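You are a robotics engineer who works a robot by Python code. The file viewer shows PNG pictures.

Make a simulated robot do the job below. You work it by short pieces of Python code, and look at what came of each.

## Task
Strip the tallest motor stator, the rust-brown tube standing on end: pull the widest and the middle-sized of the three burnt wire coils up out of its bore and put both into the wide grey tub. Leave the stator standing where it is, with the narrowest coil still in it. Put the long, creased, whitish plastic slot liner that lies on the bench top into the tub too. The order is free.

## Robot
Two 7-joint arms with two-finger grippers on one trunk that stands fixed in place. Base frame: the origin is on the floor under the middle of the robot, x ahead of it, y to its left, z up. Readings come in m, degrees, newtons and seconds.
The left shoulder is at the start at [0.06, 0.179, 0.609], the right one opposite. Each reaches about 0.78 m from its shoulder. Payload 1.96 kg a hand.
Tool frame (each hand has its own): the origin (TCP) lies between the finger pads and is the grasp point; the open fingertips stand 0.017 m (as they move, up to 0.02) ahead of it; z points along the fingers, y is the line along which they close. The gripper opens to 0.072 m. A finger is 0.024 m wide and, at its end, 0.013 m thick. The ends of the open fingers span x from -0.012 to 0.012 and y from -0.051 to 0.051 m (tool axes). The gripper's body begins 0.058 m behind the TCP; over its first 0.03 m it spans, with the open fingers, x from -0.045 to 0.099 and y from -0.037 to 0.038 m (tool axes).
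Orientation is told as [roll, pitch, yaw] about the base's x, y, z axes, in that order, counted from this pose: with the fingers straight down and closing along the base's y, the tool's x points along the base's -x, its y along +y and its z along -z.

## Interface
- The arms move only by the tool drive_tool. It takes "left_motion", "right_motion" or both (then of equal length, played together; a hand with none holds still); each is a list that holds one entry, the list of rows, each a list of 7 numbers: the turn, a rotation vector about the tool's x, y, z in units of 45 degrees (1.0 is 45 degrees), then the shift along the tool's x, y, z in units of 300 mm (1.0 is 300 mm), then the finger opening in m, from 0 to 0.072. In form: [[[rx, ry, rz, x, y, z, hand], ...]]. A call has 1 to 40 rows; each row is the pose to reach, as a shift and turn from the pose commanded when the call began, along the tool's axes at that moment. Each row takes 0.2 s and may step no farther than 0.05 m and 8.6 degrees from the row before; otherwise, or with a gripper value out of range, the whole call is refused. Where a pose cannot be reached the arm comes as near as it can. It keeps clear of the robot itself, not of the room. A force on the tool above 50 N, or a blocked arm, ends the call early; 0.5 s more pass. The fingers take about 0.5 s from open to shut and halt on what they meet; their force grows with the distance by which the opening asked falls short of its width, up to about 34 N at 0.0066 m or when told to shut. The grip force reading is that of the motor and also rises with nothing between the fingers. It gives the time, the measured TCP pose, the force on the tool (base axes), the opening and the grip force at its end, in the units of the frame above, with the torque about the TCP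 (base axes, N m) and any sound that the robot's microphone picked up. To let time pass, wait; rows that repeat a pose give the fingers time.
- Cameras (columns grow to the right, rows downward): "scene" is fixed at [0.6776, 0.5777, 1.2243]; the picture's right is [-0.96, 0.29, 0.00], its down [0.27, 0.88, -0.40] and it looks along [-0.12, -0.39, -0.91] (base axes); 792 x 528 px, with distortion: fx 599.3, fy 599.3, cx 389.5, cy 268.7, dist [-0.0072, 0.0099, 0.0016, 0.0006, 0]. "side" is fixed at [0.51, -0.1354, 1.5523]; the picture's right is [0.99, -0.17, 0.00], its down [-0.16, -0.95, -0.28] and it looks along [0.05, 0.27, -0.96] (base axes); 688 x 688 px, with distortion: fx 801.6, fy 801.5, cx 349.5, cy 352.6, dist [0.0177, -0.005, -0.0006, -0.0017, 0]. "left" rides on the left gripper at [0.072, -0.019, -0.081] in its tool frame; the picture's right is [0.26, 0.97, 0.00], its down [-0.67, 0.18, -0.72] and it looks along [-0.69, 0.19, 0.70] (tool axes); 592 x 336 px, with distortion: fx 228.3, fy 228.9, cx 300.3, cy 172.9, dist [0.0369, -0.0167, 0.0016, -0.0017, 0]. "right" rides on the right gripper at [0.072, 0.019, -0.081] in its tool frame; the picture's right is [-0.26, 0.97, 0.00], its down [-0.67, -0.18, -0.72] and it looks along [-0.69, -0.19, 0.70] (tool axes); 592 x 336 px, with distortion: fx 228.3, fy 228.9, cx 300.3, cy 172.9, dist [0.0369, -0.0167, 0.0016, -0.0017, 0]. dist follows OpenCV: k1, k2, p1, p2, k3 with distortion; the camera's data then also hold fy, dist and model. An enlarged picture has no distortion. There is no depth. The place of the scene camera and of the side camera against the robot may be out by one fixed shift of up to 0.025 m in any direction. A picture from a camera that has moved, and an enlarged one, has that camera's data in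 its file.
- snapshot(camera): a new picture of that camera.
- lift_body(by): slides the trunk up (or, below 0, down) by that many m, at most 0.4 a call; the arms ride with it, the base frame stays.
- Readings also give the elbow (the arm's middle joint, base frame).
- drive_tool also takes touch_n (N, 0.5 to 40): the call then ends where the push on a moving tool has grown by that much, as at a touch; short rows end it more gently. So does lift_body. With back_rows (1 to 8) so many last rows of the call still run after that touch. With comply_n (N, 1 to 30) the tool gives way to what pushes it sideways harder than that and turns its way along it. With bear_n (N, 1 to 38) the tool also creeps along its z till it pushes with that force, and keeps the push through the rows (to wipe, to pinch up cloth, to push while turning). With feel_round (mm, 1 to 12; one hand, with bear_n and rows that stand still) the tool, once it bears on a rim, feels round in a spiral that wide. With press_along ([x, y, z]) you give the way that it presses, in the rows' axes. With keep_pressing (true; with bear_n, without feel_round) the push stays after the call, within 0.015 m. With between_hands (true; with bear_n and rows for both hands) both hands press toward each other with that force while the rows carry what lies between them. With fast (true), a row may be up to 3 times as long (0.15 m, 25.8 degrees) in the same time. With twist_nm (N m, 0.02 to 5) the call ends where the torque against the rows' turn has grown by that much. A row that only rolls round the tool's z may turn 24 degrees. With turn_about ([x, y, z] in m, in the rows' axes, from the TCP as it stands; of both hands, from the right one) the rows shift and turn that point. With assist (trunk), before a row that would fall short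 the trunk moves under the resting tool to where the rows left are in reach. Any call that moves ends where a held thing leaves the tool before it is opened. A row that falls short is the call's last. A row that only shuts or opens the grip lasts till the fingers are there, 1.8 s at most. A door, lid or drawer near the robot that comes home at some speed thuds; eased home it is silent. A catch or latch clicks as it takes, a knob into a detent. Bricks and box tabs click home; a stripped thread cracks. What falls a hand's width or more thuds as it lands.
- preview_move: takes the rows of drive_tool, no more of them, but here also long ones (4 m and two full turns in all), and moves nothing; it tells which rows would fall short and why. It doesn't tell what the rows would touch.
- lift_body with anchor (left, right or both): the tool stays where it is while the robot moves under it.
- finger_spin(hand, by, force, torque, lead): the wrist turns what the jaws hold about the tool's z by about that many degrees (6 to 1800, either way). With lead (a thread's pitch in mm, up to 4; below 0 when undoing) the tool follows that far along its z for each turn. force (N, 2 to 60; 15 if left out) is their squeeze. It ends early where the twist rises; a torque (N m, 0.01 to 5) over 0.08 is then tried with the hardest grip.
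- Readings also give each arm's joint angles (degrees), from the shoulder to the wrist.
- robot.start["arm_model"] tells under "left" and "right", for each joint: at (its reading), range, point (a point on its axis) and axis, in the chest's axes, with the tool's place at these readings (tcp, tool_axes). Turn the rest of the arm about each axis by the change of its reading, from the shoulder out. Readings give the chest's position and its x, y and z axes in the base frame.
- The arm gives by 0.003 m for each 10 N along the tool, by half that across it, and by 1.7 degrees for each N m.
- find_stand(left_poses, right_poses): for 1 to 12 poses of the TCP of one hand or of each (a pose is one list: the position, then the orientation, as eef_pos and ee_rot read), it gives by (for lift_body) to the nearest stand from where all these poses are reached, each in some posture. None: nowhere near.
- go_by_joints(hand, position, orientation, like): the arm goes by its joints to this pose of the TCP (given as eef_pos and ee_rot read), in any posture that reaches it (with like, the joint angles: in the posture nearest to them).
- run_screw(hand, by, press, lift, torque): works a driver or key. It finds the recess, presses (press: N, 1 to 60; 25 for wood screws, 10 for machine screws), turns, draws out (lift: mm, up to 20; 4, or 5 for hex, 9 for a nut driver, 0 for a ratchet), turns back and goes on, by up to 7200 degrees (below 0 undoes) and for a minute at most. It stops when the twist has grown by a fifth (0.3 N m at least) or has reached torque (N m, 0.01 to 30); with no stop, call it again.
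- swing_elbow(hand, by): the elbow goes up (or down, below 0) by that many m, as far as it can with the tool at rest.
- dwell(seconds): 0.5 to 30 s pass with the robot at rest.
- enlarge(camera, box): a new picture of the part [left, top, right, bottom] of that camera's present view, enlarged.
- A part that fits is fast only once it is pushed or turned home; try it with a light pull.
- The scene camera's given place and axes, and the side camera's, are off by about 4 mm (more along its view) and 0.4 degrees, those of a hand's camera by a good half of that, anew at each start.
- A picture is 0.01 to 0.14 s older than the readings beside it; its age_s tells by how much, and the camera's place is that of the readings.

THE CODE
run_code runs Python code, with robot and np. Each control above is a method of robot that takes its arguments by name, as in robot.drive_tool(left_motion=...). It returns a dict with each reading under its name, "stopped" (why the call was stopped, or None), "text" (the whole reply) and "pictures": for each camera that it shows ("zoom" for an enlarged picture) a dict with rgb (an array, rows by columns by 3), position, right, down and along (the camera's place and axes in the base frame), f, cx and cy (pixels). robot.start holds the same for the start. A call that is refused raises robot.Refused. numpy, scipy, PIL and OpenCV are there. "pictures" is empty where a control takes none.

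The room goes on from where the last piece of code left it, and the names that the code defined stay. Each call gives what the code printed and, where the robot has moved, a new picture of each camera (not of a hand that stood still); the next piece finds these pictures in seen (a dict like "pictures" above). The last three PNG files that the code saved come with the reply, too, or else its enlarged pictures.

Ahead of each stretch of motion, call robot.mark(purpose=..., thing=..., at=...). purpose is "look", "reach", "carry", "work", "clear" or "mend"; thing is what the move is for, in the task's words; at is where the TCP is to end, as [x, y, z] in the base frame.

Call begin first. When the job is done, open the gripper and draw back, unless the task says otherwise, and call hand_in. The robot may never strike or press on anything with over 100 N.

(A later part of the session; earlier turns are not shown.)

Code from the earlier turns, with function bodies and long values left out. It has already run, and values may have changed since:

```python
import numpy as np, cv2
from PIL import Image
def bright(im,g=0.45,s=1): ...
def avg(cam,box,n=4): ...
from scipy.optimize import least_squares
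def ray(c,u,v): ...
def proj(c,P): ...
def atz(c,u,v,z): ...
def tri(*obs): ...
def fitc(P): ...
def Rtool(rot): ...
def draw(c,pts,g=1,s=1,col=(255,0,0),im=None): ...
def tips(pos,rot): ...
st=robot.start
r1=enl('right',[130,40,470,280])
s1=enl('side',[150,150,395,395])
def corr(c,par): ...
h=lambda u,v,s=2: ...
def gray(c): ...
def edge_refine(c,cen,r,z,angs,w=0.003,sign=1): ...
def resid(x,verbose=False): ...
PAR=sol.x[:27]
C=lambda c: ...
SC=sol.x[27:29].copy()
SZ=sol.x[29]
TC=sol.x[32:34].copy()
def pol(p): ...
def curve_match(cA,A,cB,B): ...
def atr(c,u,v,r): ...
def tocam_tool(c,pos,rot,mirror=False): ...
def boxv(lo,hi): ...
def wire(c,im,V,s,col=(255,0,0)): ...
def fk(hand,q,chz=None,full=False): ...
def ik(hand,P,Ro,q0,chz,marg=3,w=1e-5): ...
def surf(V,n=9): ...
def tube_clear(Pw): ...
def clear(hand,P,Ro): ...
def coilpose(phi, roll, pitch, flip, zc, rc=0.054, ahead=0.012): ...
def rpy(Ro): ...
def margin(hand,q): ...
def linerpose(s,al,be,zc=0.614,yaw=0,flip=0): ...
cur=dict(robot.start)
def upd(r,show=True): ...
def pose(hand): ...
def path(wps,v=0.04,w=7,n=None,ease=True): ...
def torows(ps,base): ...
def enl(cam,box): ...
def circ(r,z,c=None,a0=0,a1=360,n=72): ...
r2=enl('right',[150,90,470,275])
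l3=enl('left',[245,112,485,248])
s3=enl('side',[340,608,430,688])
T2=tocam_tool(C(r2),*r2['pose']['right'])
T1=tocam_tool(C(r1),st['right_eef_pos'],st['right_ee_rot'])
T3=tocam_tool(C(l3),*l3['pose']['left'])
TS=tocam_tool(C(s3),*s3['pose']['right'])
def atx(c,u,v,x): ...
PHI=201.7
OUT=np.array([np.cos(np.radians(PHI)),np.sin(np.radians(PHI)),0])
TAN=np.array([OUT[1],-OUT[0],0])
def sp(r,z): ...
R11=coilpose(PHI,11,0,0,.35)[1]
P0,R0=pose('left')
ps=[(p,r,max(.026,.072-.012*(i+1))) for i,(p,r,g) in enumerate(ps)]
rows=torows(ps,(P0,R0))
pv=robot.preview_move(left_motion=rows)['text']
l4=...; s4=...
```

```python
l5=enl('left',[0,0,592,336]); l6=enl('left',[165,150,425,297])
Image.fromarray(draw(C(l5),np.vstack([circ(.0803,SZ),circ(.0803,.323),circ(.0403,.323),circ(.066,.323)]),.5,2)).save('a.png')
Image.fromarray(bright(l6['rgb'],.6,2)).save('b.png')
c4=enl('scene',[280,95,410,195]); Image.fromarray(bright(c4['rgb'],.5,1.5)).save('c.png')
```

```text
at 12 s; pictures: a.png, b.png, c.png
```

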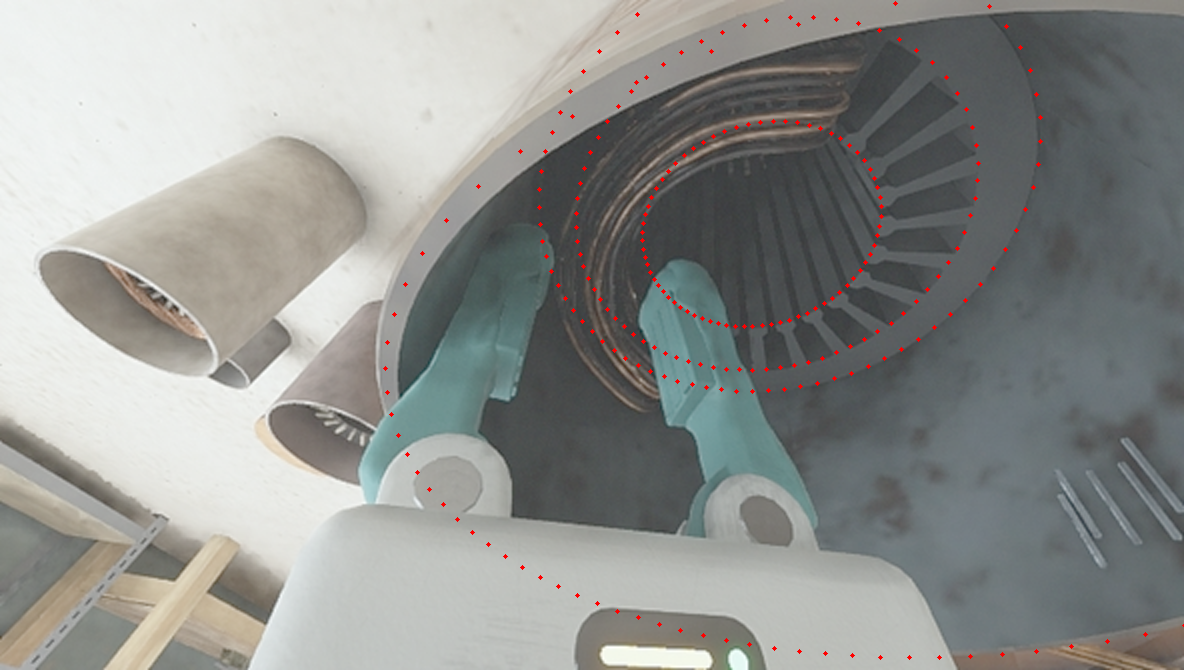

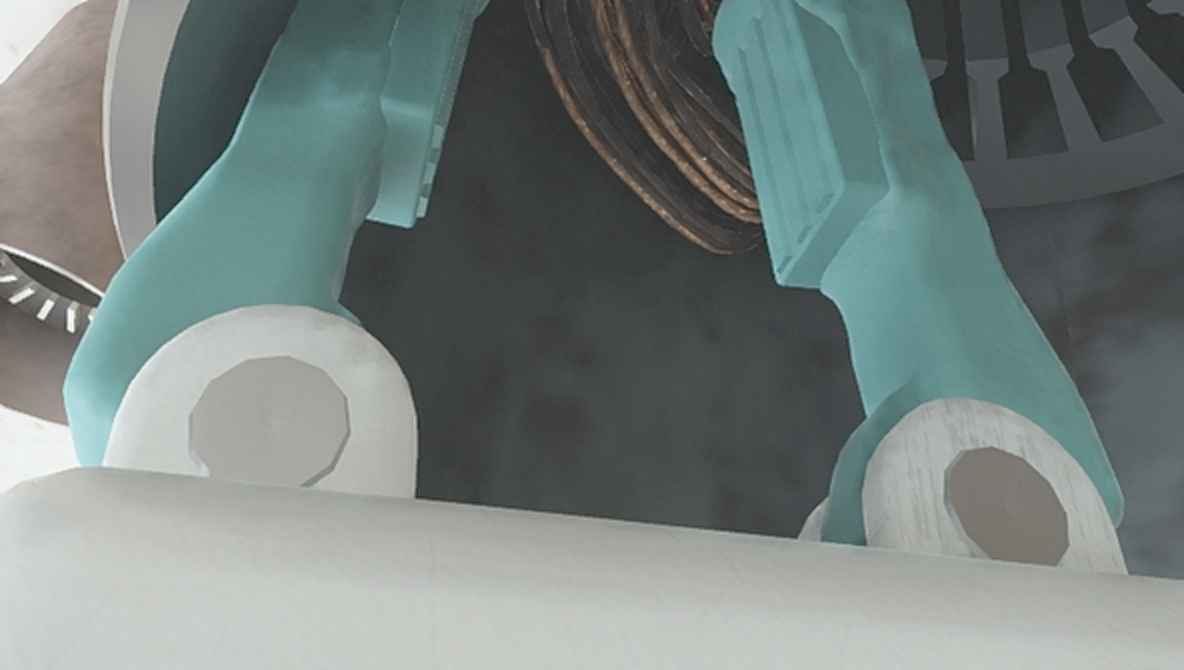

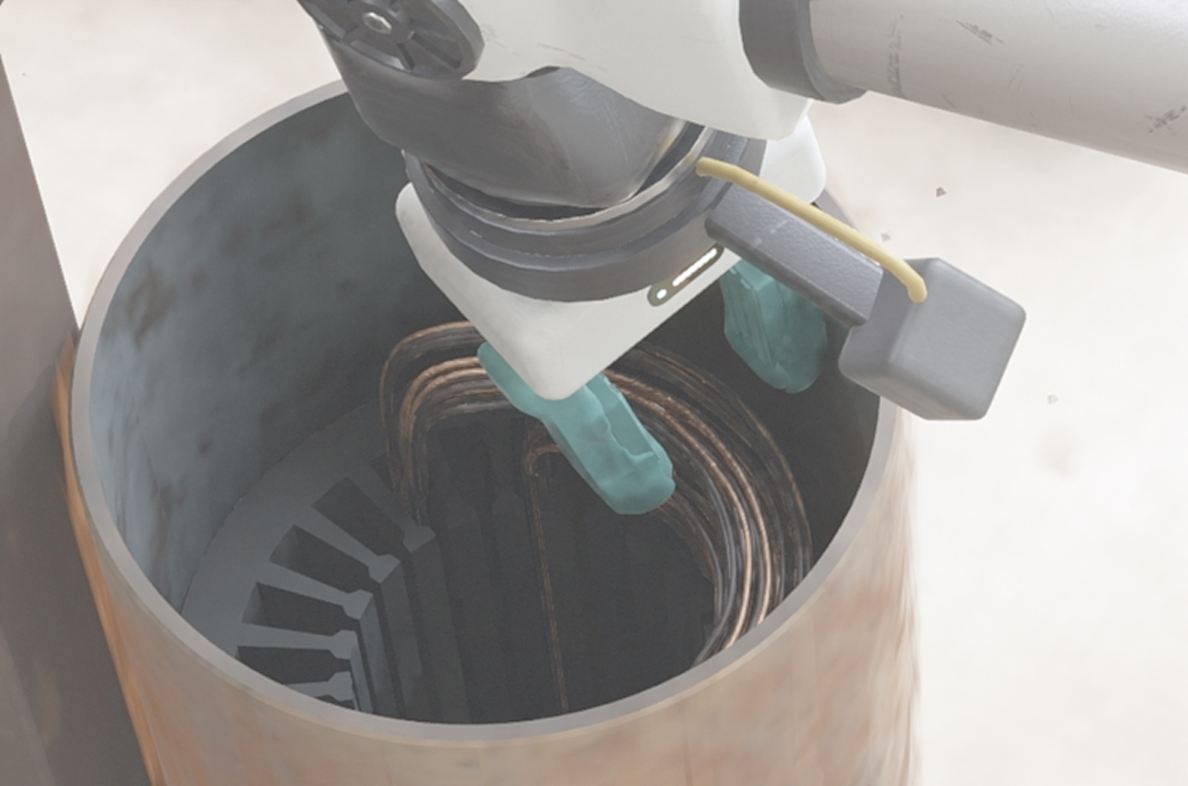

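```python
rim5=[(l5,*h(u,v)) for u,v in[(398,360),(440,252),(550,150),(700,77),(850,32),(990,14),(1150,15),(1060,644),(1170,620)]]+[(l4,*h(u,v)) for u,v in[(169,520),(190,395),(260,268),(380,143),(500,54),(580,3)]]
core5=[(l5,*h(u,v)) for u,v in[(990,17),(1039,130)]]+[(l4,*h(u,v)) for u,v in[(940,565),(1100,532)]]
def fitst(rim,core,par):
    def f(x):
        return [np.linalg.norm(atz(corr(c,par),u,v,x[2])[:2]-x[:2])-x[3] for c,u,v in rim]+[np.linalg.norm(atz(corr(c,par),u,v,x[4])[:2]-x[:2])-x[3] for c,u,v in core]+[(x[3]-.0801)*3]
    s=least_squares(f,[*SC,SZ,.08,.323]); return s.x,s.fun
x,e=fitst(rim5,core5,PAR); print(x,np.round(e*1000,1),(x[:2]-SC)@OUT[:2],(x[:2]-SC)@TAN[:2])
x,e=fitst(rim5,core5,PAR*0); print(x,np.round(e*1000,1),(x[:2]-SC)@OUT[:2],(x[:2]-SC)@TAN[:2])
rim3=[(l3,*h(u,v)) for u,v in[(183,330),(560,82),(300,148),(800,143),(972,380),(900,533),(400,590),(250,493)]]
x,e=fitst(rim3,[],PAR); print(x,np.round(e*1000,1))
def mirror(T):
    M=dict(T)
    for k in('position','right','down','along'): M[k]=T[k]*[1,-1,1]
    return M
for par in (PAR,PAR*0):
  T6=tocam_tool(corr(l6,par),*l6['pose']['left']); T4=tocam_tool(corr(l4,par),*l4['pose']['left']); print(T6['position'])
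  for n,T,a,b in [('pivot',T6,(269,422),(1006,506)),('pad back near',T6,(434,116),(843,180)),('pad back far',T6,(425,216),(778,285)),('pad base',T6,(383,98),(889,187)),('outer tip',T4,(362,235),(826,312)),('outer max',T6,(64,395),(1124,510))]:
    p,e=tri((T,*h(*b)),(mirror(T),*h(*a))); print(n,p,round(e[0],4))
Tc=tocam_tool(C(c4),*c4['pose']['left']); Ts=tocam_tool(C(s4),*s4['pose']['left']); T5=tocam_tool(C(l5),*l5['pose']['left'])
print('led',tri((Tc,*h(661,294,1.5)),(T5,*h(739,661))),atx(Tc,*h(661,294,1.5),.0245),atx(T5,*h(739,661),.0245),atx(Tc,*h(686,274,1.5),.0245),atx(T5,*h(675,660),.0245))
P,Rm=pose('left')
for n,v in [('knuckle',[.007,-.0355,-.0485]),('tip',[.008,-.0277,.015]),('padtip',[0,-.0145,.012])]: print(n,pol(P+Rm@v))
print('screw',proj(Ts,[-.035,.0,-.0925]))
```

```text
[0.5977 0.0132 0.4282 0.0801 0.3217] [-0.1  0.1  0.  -0.1  0.1  0.   0.   0.6 -0.7 -0.1  0.2  0.1 -0.1 -0.2
 -0.1  0.   0.5  0.7 -0.9 -0. ] -0.001201009887952532 -0.0011627251300972553
[0.5973 0.0132 0.4295 0.0801 0.3229] [-0.1  0.1  0.  -0.1  0.1  0.1  0.1  0.6 -0.7 -0.1  0.2  0.  -0.2 -0.2
 -0.1 -0.   0.5  0.7 -0.9 -0. ] -0.0008189510623530194 -0.0010429016192629965
[0.5977 0.0134 0.4279 0.0801 0.323 ] [ 0.1  0.  -0.1 -0.1 -0.1  0.3 -0.5  0.4 -0. ]
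[ 0.0712 -0.0182 -0.0781]
pivot [ 0.0142  0.0228 -0.0499] 0.0002
pad back near [ 0.0127  0.0166 -0.0232] 0.0004
pad back far [ 0.0007  0.0156 -0.0245] 0.0005
pad base [ 0.0131  0.0205 -0.0231] 0.0001
outer tip [0.009  0.0279 0.0172] 0.0016
outer max [ 0.0109  0.0345 -0.0478] 0.0005
[ 0.0713 -0.0189 -0.0793]
pivot [ 0.0124  0.0235 -0.0501] 0.0002
pad back near [ 0.0108  0.0171 -0.0225] 0.0004
pad back far [-0.0015  0.0162 -0.0239] 0.0005
pad base [ 0.0113  0.0212 -0.0224] 0.0001
outer tip [0.007  0.0288 0.0193] 0.0017
outer max [ 0.009   0.0356 -0.048 ] 0.0005
led (array([ 0.0256,  0.0071, -0.0698]), [np.float64(0.0005271664310176065), np.float64(0.0005271664310176086)]) [ 0.0245  0.0065 -0.0686] [ 0.0245  0.0083 -0.0693] [ 0.0245  0.0001 -0.0685] [ 0.0245  0.0017 -0.0695]
knuckle [  0.0728 194.8126   0.4522]
tip [  0.0773 194.4688   0.3884]
padtip [  0.0631 200.1125   0.3889]
screw [[356.1716 452.8918]]
at 12 s; pictures: none, as the robot has not moved
```

```python
SC0=SC.copy(); SC=np.array([0.5975,0.0133]); SZ=0.4287
P0,R0=pose('left'); print(pol(P0))
ps=path([(P0,R0,.026),(sp(.0490,.385),R0,.026),(sp(.0490,.3675),R0,.026)],v=0.005)
upd(robot.drive_tool(left_motion=torows(ps,(P0,R0)),touch_n=6)); print(pol(pose('left')[0]))
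def look():
    global l4,c4
    l4=enl('left',[160,50,440,210]); c4=enl('scene',[295,115,397,183])
    Image.fromarray(bright(l4['rgb'],.5,2)).save('a.png'); Image.fromarray(bright(c4['rgb'],.45,1.5)).save('b.png')
look()
```

```text
[  0.0477 198.321    0.3979]
t: 14.3
left_eef_pos: [0.5525, -0.0059, 0.3646]
left_ee_rot: [-10.9, 0.0, -68.2]
left_force: [1.0, 0.3, 0.0]
left_moment: [0.02, -0.02, 0.02]
left_finger_gap: 0.0259
left_gripper_force: 0.0
left_joint angles: [8.8, 87.6, 72.6, 52.2, 112.6, -82.8, 151.7]
left_elbow: [0.3288, 0.1871, 0.6088]
right_eef_pos: [0.5306, -0.2524, 0.5295]
right_ee_rot: [27.2, 41.9, -101.4]
right_force: [0.0, -0.5, 0.3]
right_moment: [0.03, 0.03, 0.0]
right_finger_gap: 0.0282
right_gripper_force: 0.1
right_joint angles: [19.6, 24.4, -5.8, 107.9, 69.9, 49.3, 37.8]
right_elbow: [0.1939, -0.2318, 0.8397]
left joints allow a turn about the tool's z of: [320.0, -20.0]
trunk travel left (down, up): [-0.154, 0.836]
chest position: [0.0014, -0.0004, 0.6085]
chest axes: [[1.0, 0.0, -0.0025], [0.0, 1.0, 0.0007], [0.0025, -0.0007, 1.0]]
[  0.0489 203.1063   0.3646]
at 14 s; pictures: scene, left, side, a.png, b.png
```

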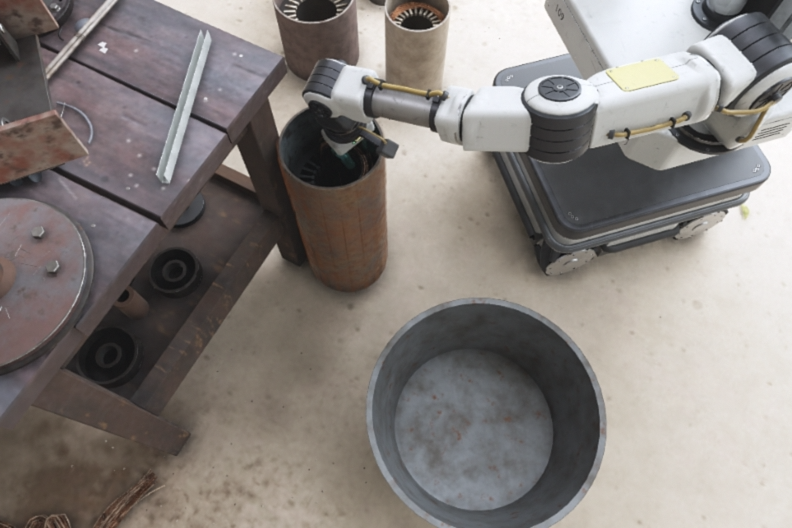

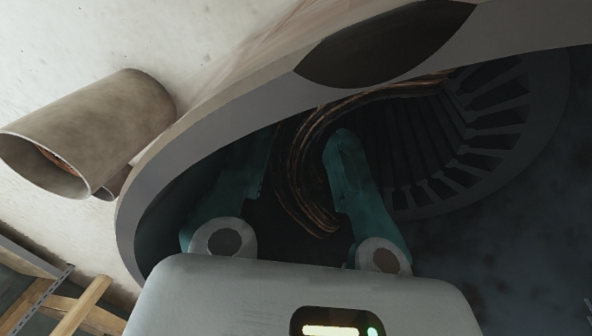

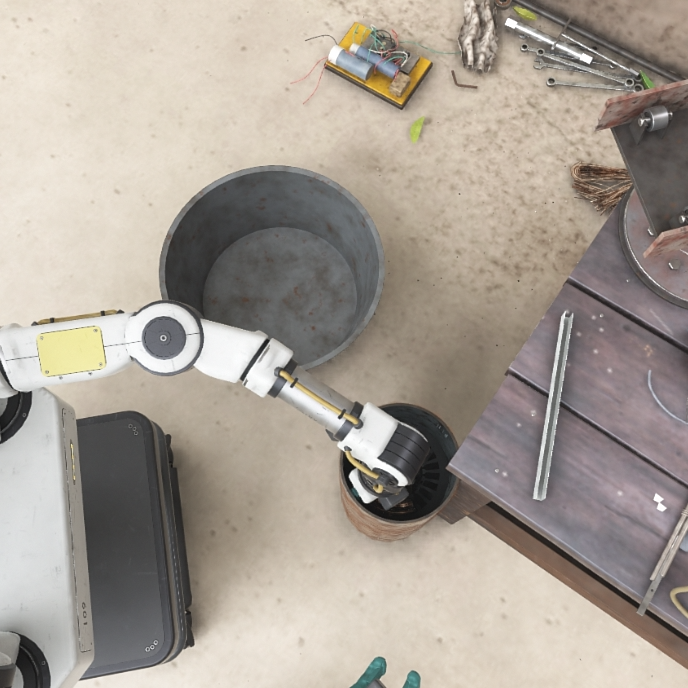

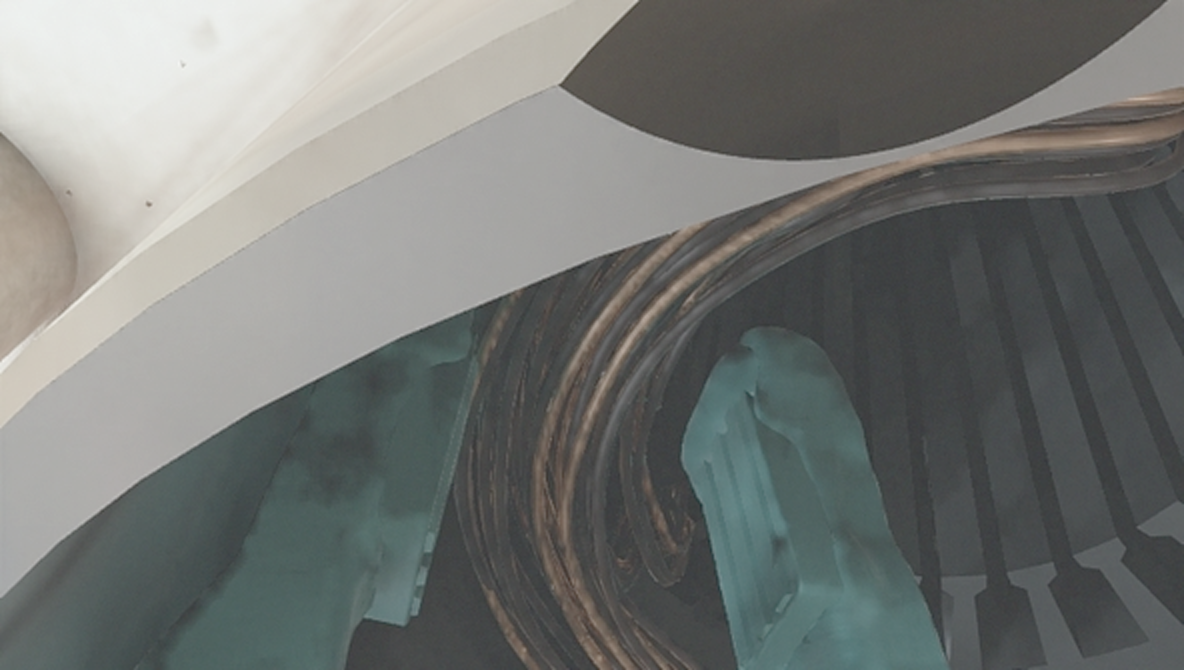

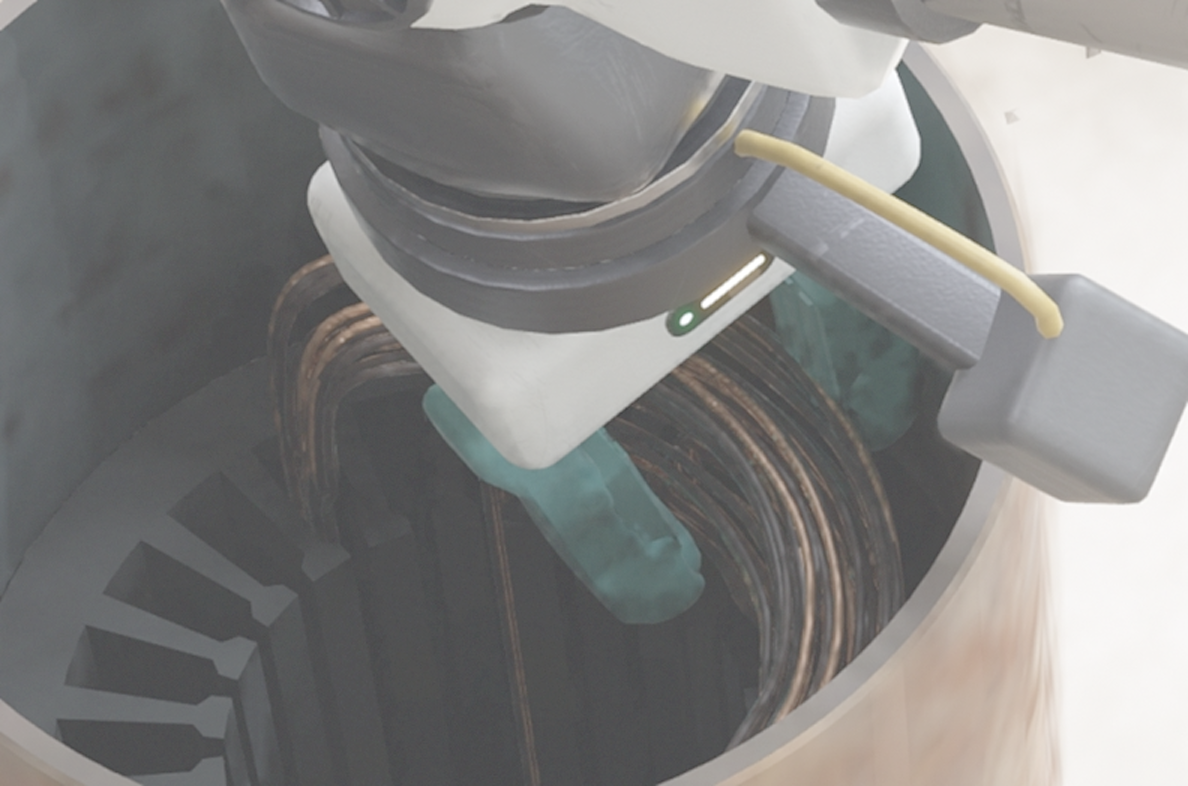

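```python
P0,R0=pose('left'); U=np.array([0,0,1.])
ps=[(P0+.002*U,R0,.021),(P0+.003*U,R0,.021),(P0+.003*U+.001*OUT,R0,.018),(P0+.003*U+.0025*OUT,R0,.012),(P0+.003*U+.0028*OUT,R0,0),(P0+.003*U+.0028*OUT,R0,0),(P0+.003*U+.0028*OUT,R0,0)]
upd(robot.drive_tool(left_motion=torows(ps,(P0,R0)))); print(pol(pose('left')[0])); look()
```

```text
t: 16.2
left_eef_pos: [0.5476, -0.0096, 0.369]
left_ee_rot: [-11.1, -0.1, -68.2]
left_force: [-6.9, -4.1, 0.2]
left_mean force: [-4.75, -4.03, 0.39]
left_moment: [-0.01, 0.11, 0.21]
left_finger_gap: 0.0096
left_gripper_force: 34.1
left_joint angles: [9.5, 87.0, 72.7, 54.2, 112.8, -82.6, 153.0]
left_elbow: [0.3338, 0.1921, 0.6143]
right_eef_pos: [0.5305, -0.2524, 0.5296]
right_ee_rot: [27.2, 41.9, -101.4]
right_force: [-0.5, -0.4, 0.0]
right_mean force: [-0.01, -0.17, -0.04]
right_moment: [0.04, 0.0, 0.02]
right_finger_gap: 0.0282
right_gripper_force: 0.0
right_joint angles: [19.6, 24.4, -5.8, 107.9, 69.9, 49.3, 37.8]
right_elbow: [0.1939, -0.2318, 0.8397]
left joints allow a turn about the tool's z of: [320.0, -20.0]
trunk travel left (down, up): [-0.154, 0.836]
chest position: [0.0014, -0.0001, 0.6095]
chest axes: [[1.0, 0.0, -0.0023], [0.0, 1.0, 0.0008], [0.0023, -0.0008, 1.0]]
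[  0.0549 204.6512   0.369 ]
at 16 s; pictures: scene, left, side, a.png, b.png
```

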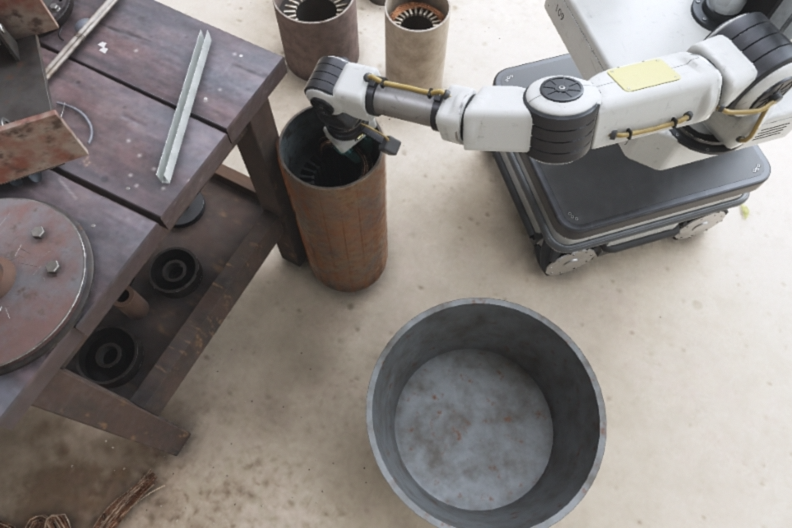

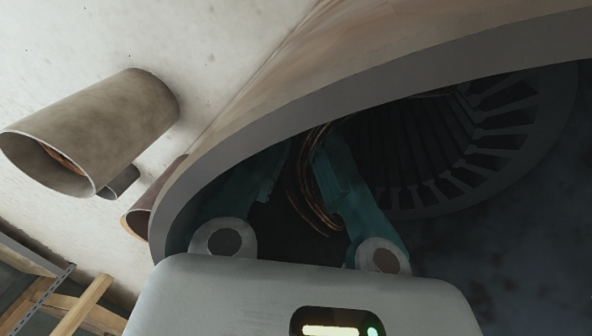

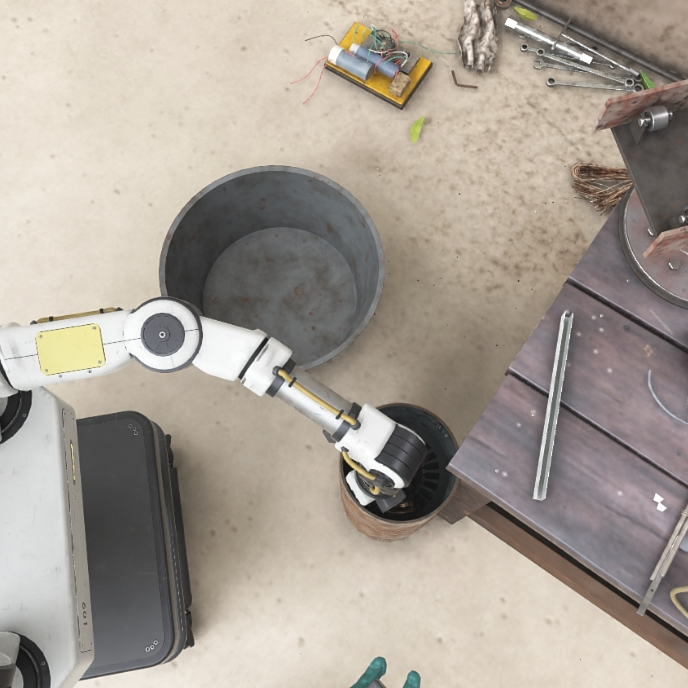

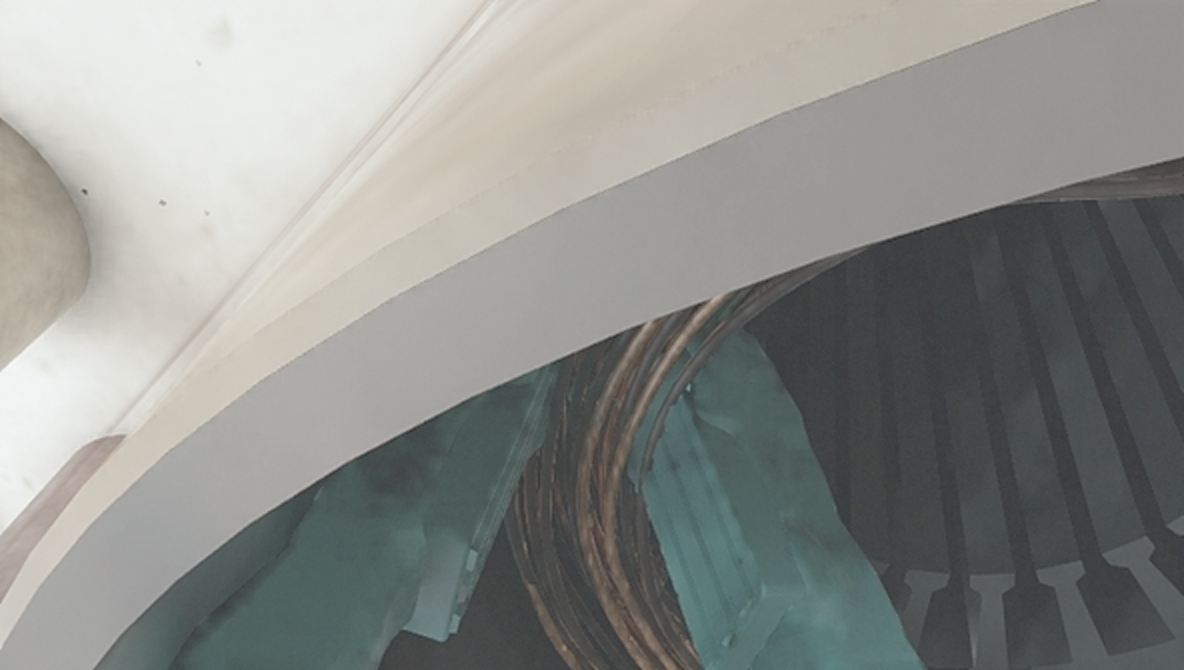

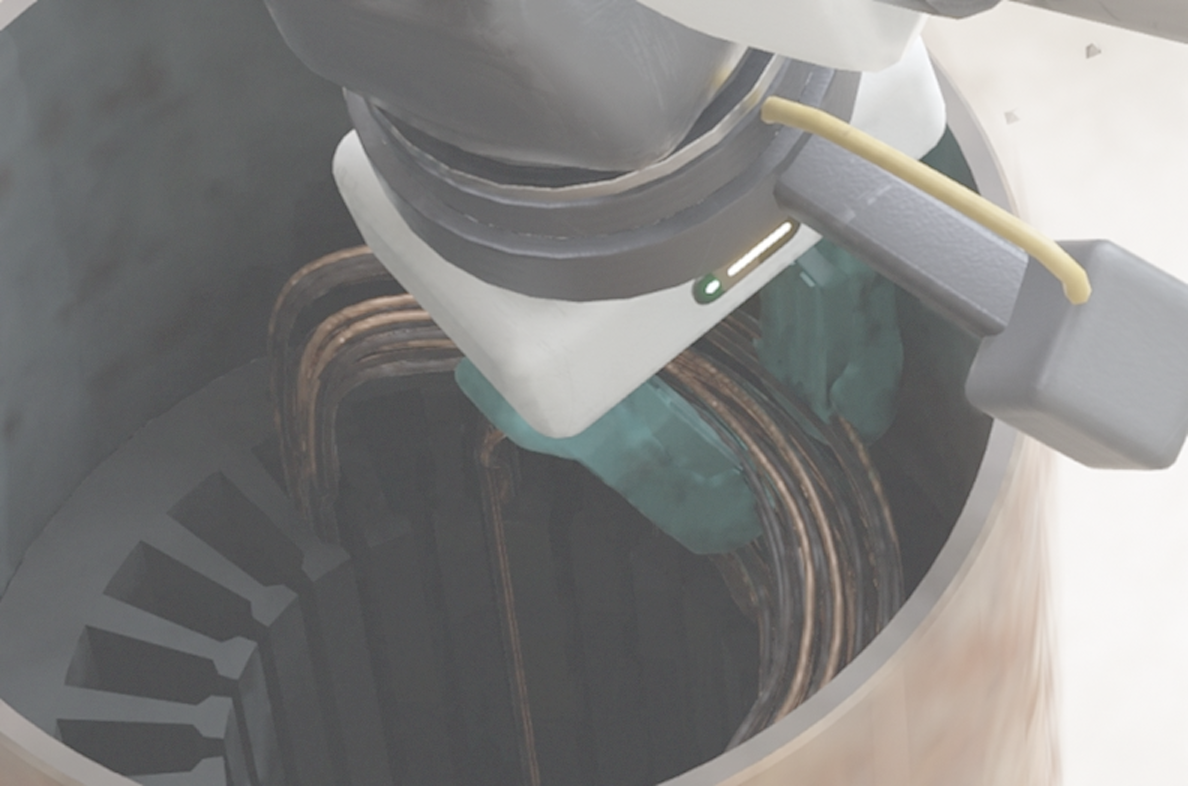

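```python
P0,R0=pose('left')
robot.mark(purpose='work',thing='widest wire coil',at=[float(P0[0]),float(P0[1]),0.73])
ps=path([(P0,R0,0),(P0+.008*U+.001*OUT,R0,0),(P0+.06*U+.001*OUT,R0,0)],v=0.005)
upd(robot.drive_tool(left_motion=torows(ps,(P0,R0)),touch_n=35)); print(pol(pose('left')[0])); look()
```

```text
t: 19.7
left_eef_pos: [0.549, -0.0072, 0.4278]
left_ee_rot: [-10.8, -0.3, -68.4]
left_force: [-0.4, 0.2, -2.9]
left_moment: [-0.03, 0.0, 0.13]
left_finger_gap: 0.009
left_gripper_force: 33.8
left_joint angles: [10.8, 81.0, 75.5, 56.1, 115.5, -87.6, 154.1]
left_elbow: [0.3287, 0.1971, 0.6442]
right_eef_pos: [0.5306, -0.2524, 0.5295]
right_ee_rot: [27.2, 41.9, -101.4]
right_force: [-0.4, -0.9, -1.1]
right_moment: [-0.04, -0.03, -0.03]
right_finger_gap: 0.0282
right_gripper_force: 0.1
right_joint angles: [19.6, 24.4, -5.8, 108.0, 69.9, 49.3, 37.8]
right_elbow: [0.1939, -0.2318, 0.8397]
left joints allow a turn about the tool's z of: [320.0, -20.0]
trunk travel left (down, up): [-0.154, 0.836]
chest position: [0.0016, 0.0001, 0.6095]
chest axes: [[1.0, 0.0, -0.0027], [0.0, 1.0, 0.0006], [0.0027, -0.0006, 1.0]]
heard: pop
[  0.0527 202.9128   0.4278]
at 20 s; pictures: scene, left, side, a.png, b.png
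```

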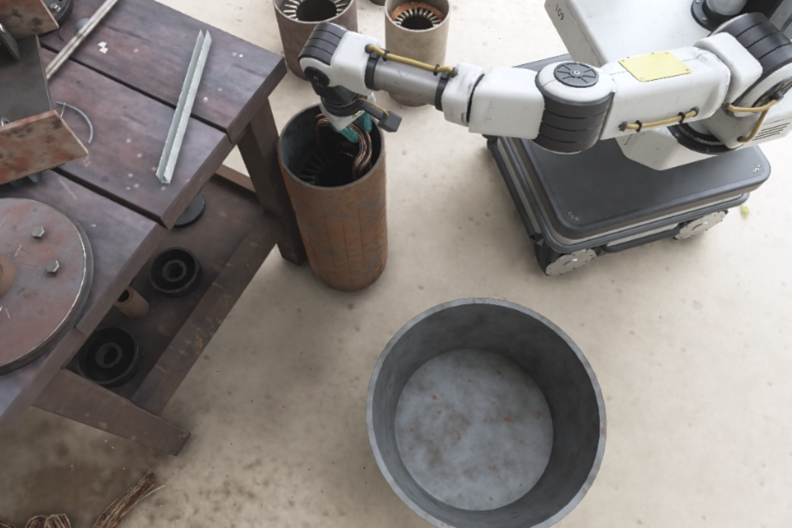

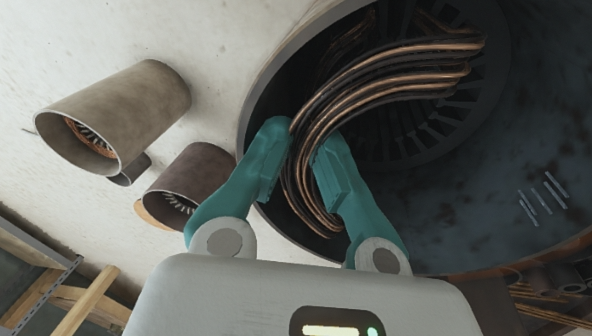

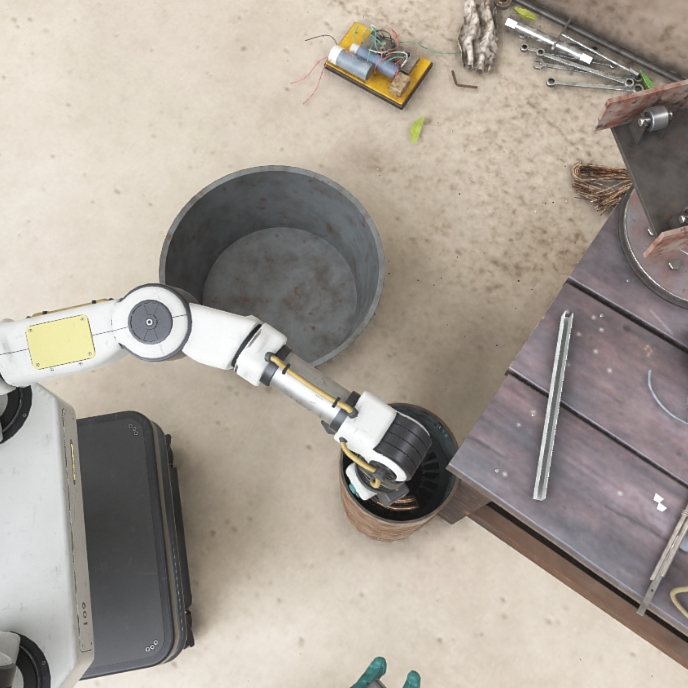

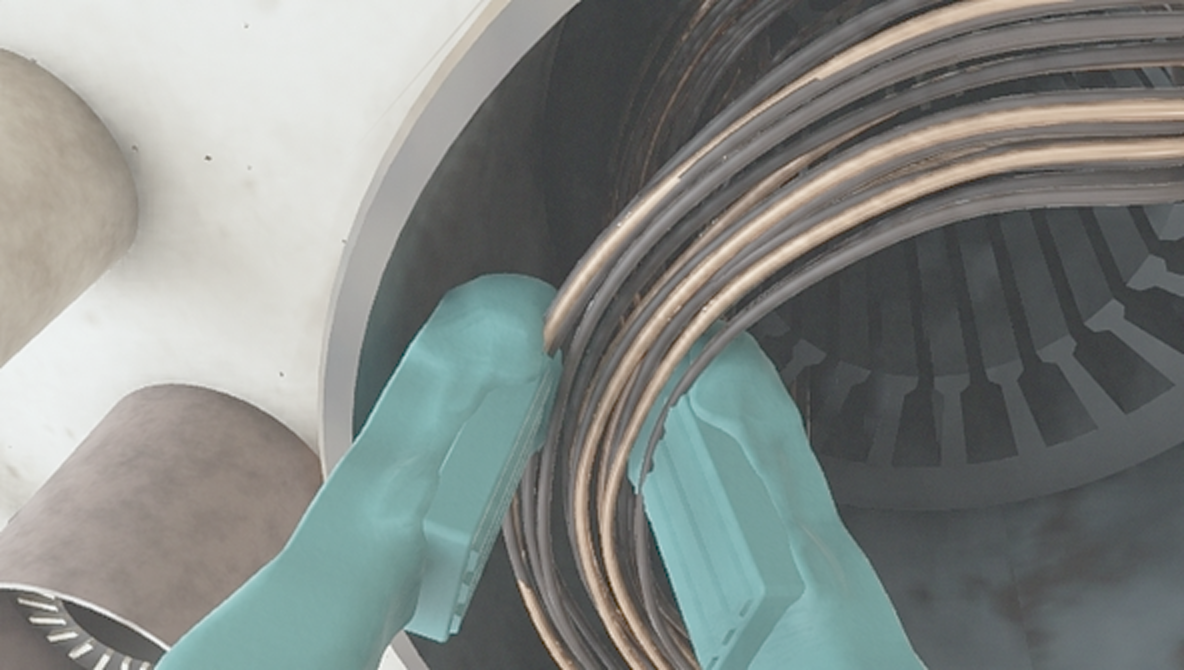

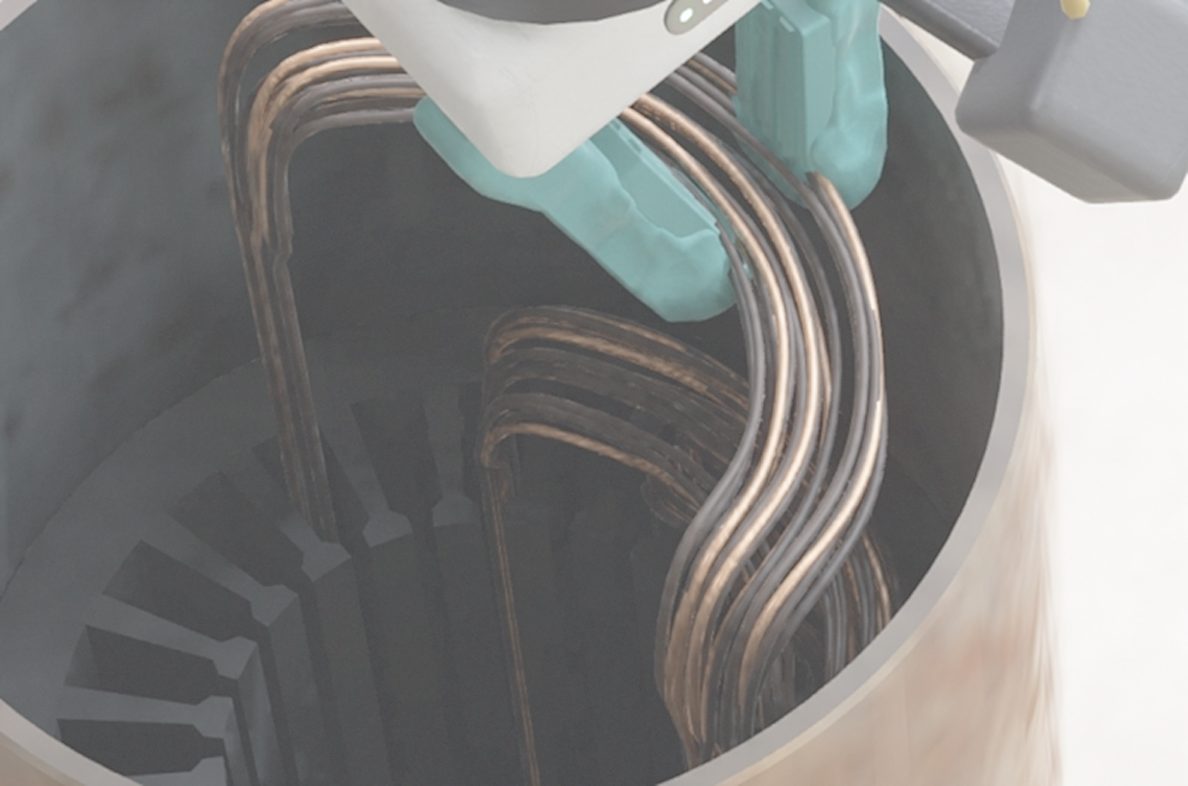

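```python
upd(robot.lift_body(by=0.22,touch_n=20)); print(pol(pose('left')[0]))
c5=enl('scene',[230,10,470,200]); s5=enl('side',[310,380,480,550]); l5=enl('left',[200,0,592,222])
Image.fromarray(bright(c5['rgb'],.55,1.5)).save('a.png'); Image.fromarray(bright(s5['rgb'],.55,1.5)).save('b.png'); Image.fromarray(bright(l5['rgb'],.55,2)).save('c.png')
```

```text
t: 33.9
left_eef_pos: [0.5493, -0.0075, 0.6479]
left_ee_rot: [-10.9, 0.0, -68.5]
left_force: [0.0, -0.3, -2.0]
left_moment: [0.03, -0.04, -0.04]
left_finger_gap: 0.0003
left_gripper_force: 29.5
left_joint angles: [10.9, 81.5, 77.0, 56.0, 114.1, -88.6, 154.3]
left_elbow: [0.3287, 0.1965, 0.8572]
right_eef_pos: [0.5284, -0.252, 0.7486]
right_ee_rot: [27.2, 41.9, -101.4]
right_force: [0.1, -0.7, 0.2]
right_moment: [0.04, 0.01, 0.02]
right_finger_gap: 0.0282
right_gripper_force: 0.1
right_joint angles: [18.6, 24.0, -7.0, 108.0, 69.9, 49.7, 38.2]
right_elbow: [0.1916, -0.2284, 1.0598]
trunk travel left (down, up): [-0.374, 0.616]
chest position: [0.0023, -0.0006, 0.8261]
chest axes: [[1.0, 0.0, -0.0027], [0.0, 1.0, 0.0007], [0.0027, -0.0007, 1.0]]
[  0.0525 203.3419   0.6479]
at 34 s; pictures: scene, right, left, side, a.png, b.png, c.png
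```

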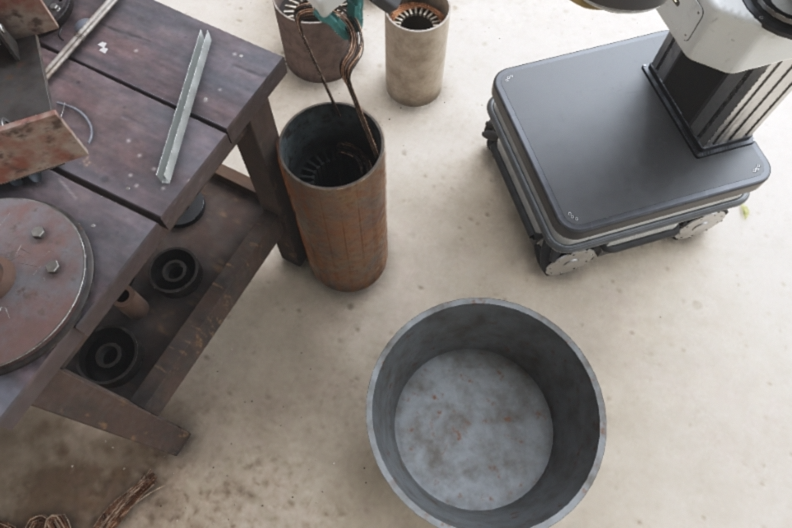

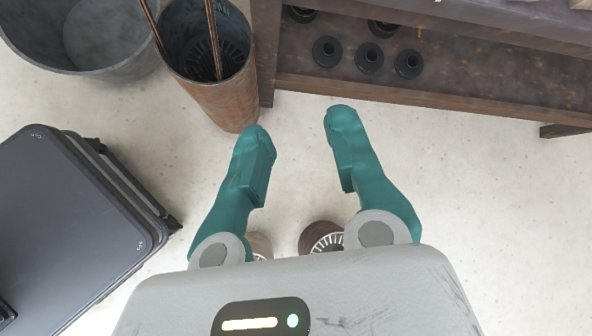

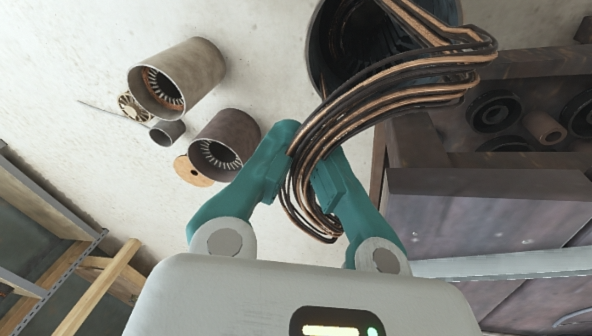

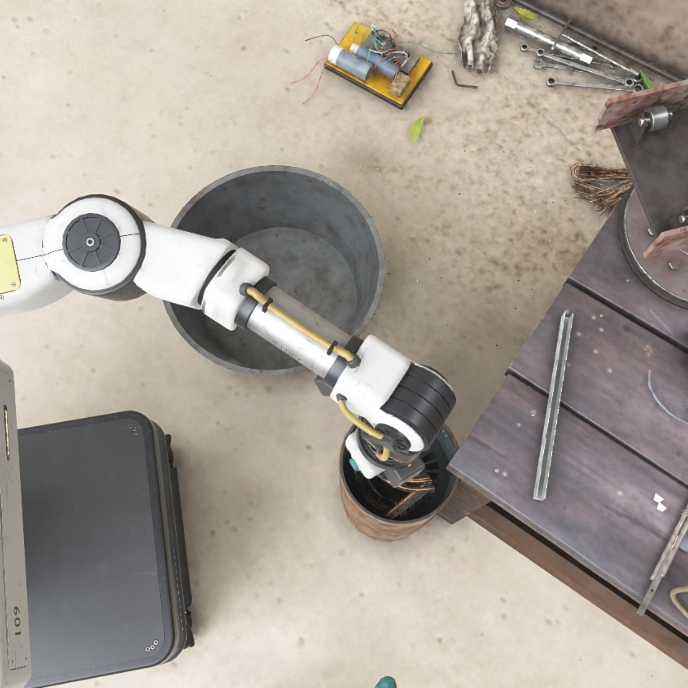

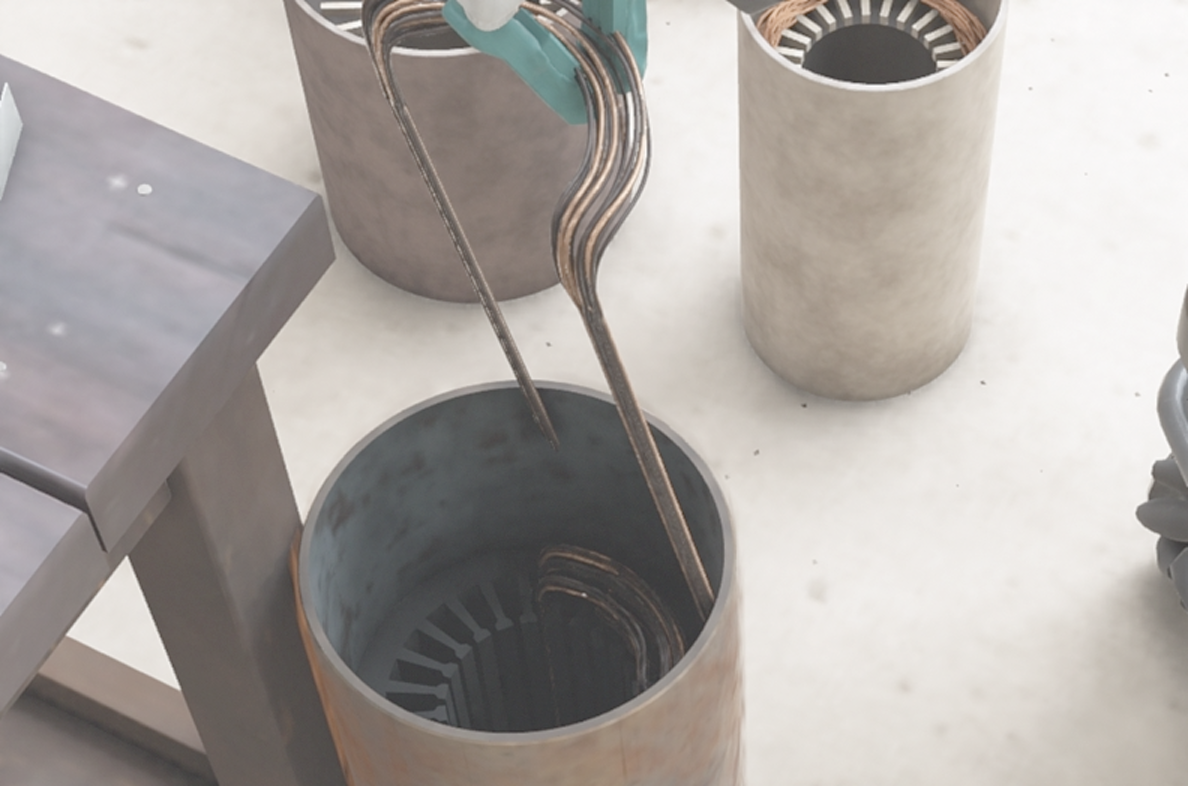

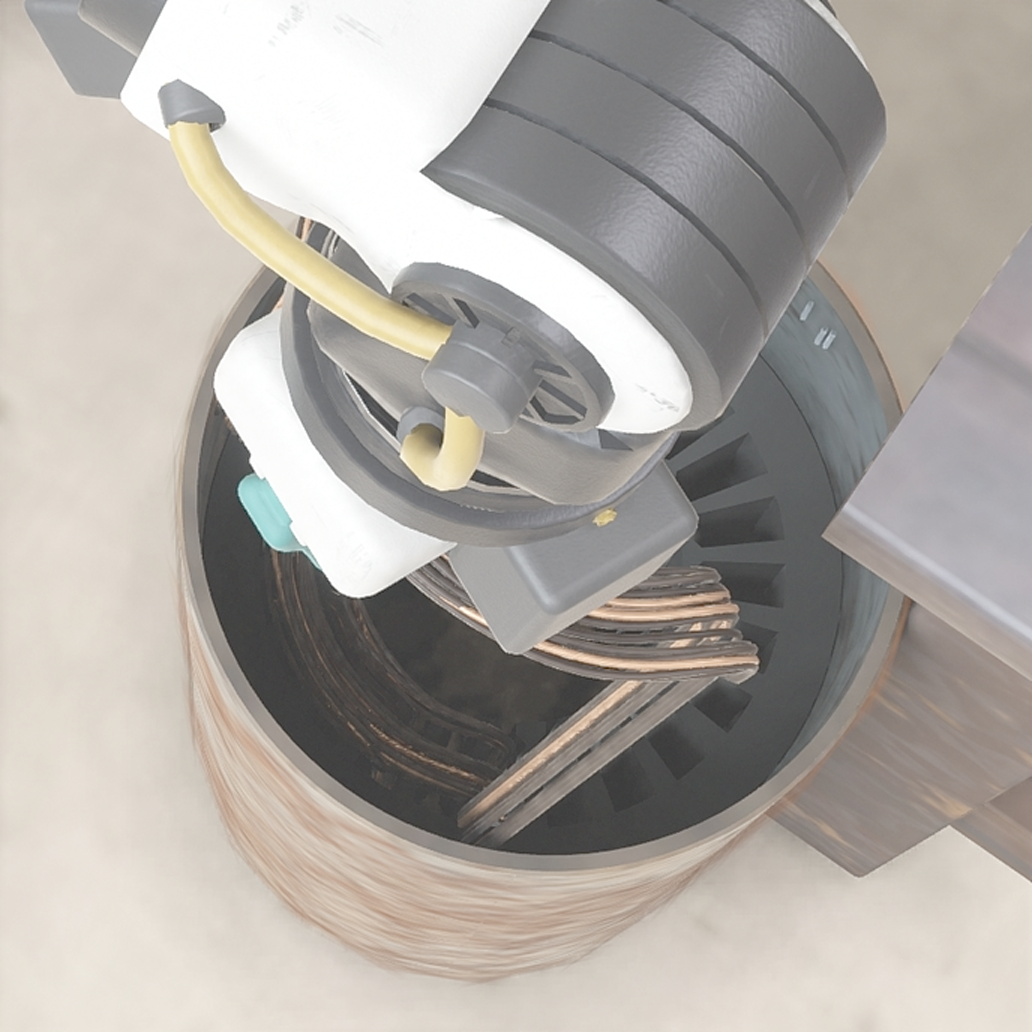

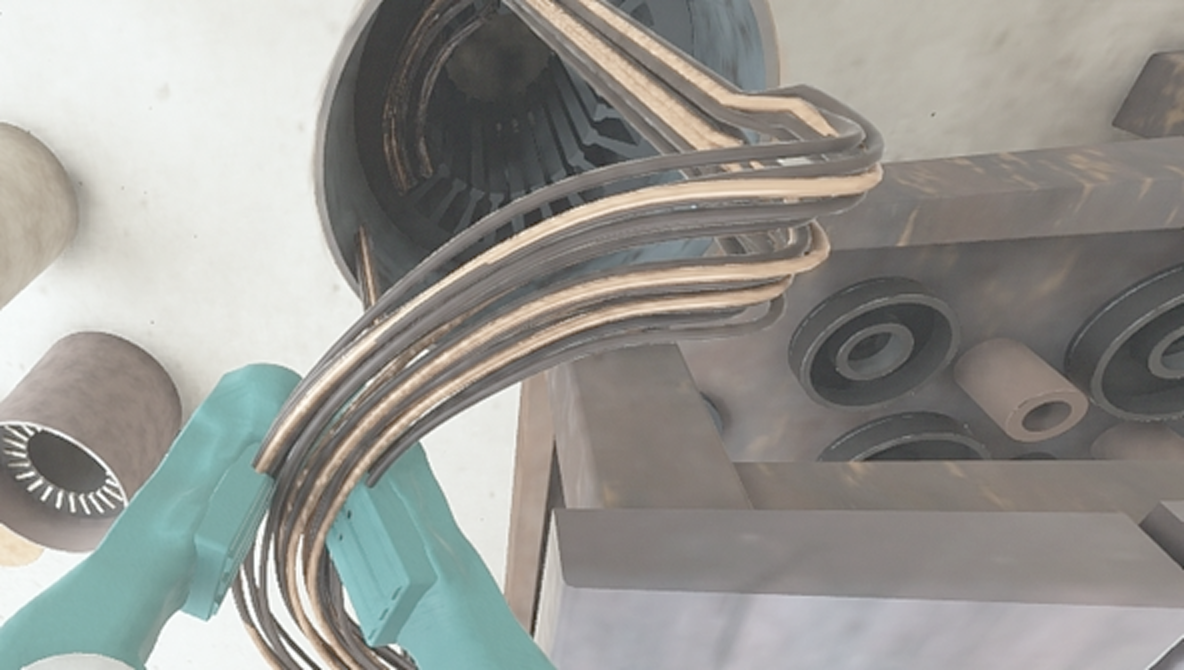

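```python
r5=enl('right',[100,0,290,108]); Image.fromarray(bright(r5['rgb'],.5,2)).save('a.png')
l6=enl('left',[225,100,385,200]); Image.fromarray(bright(l6['rgb'],.6,2)).save('b.png')
tipB,e=tri((C(c5),*h(555,447,1.5)),(C(s5),*h(470,832,1.5)),(C(l5),*h(362,230))); print(tipB,e,pol(tipB))
topB,e=tri((C(c5),*h(398,105,1.5)),(C(s5),*h(705,655,1.5))); print(topB,e,pol(topB))
P,Rm=pose('left'); print(Rm.T@(tipB-P),Rm.T@(topB-P))
for u,v in[(148,430),(365,217),(580,420)]: print(np.linalg.norm(atz(C(s1),u,v,0.002)[:2]-TC))
```

```text
[ 0.566  -0.0551  0.3997] [np.float64(0.0012745481733420867), np.float64(0.0006354457102521805), np.float64(0.0010835138971518278)] [  0.0753 245.2471   0.3997]
[ 0.6052 -0.0442  0.6047] [np.float64(9.992313000357254e-05), np.float64(9.992313000367717e-05)] [  0.0581 277.6518   0.6047]
[-0.0504  0.0451  0.2441] [-0.0547  0.046   0.0351]
0.15695644981091325
0.15674236050046617
0.1570030306669348
at 34 s; pictures: a.png, b.png
```

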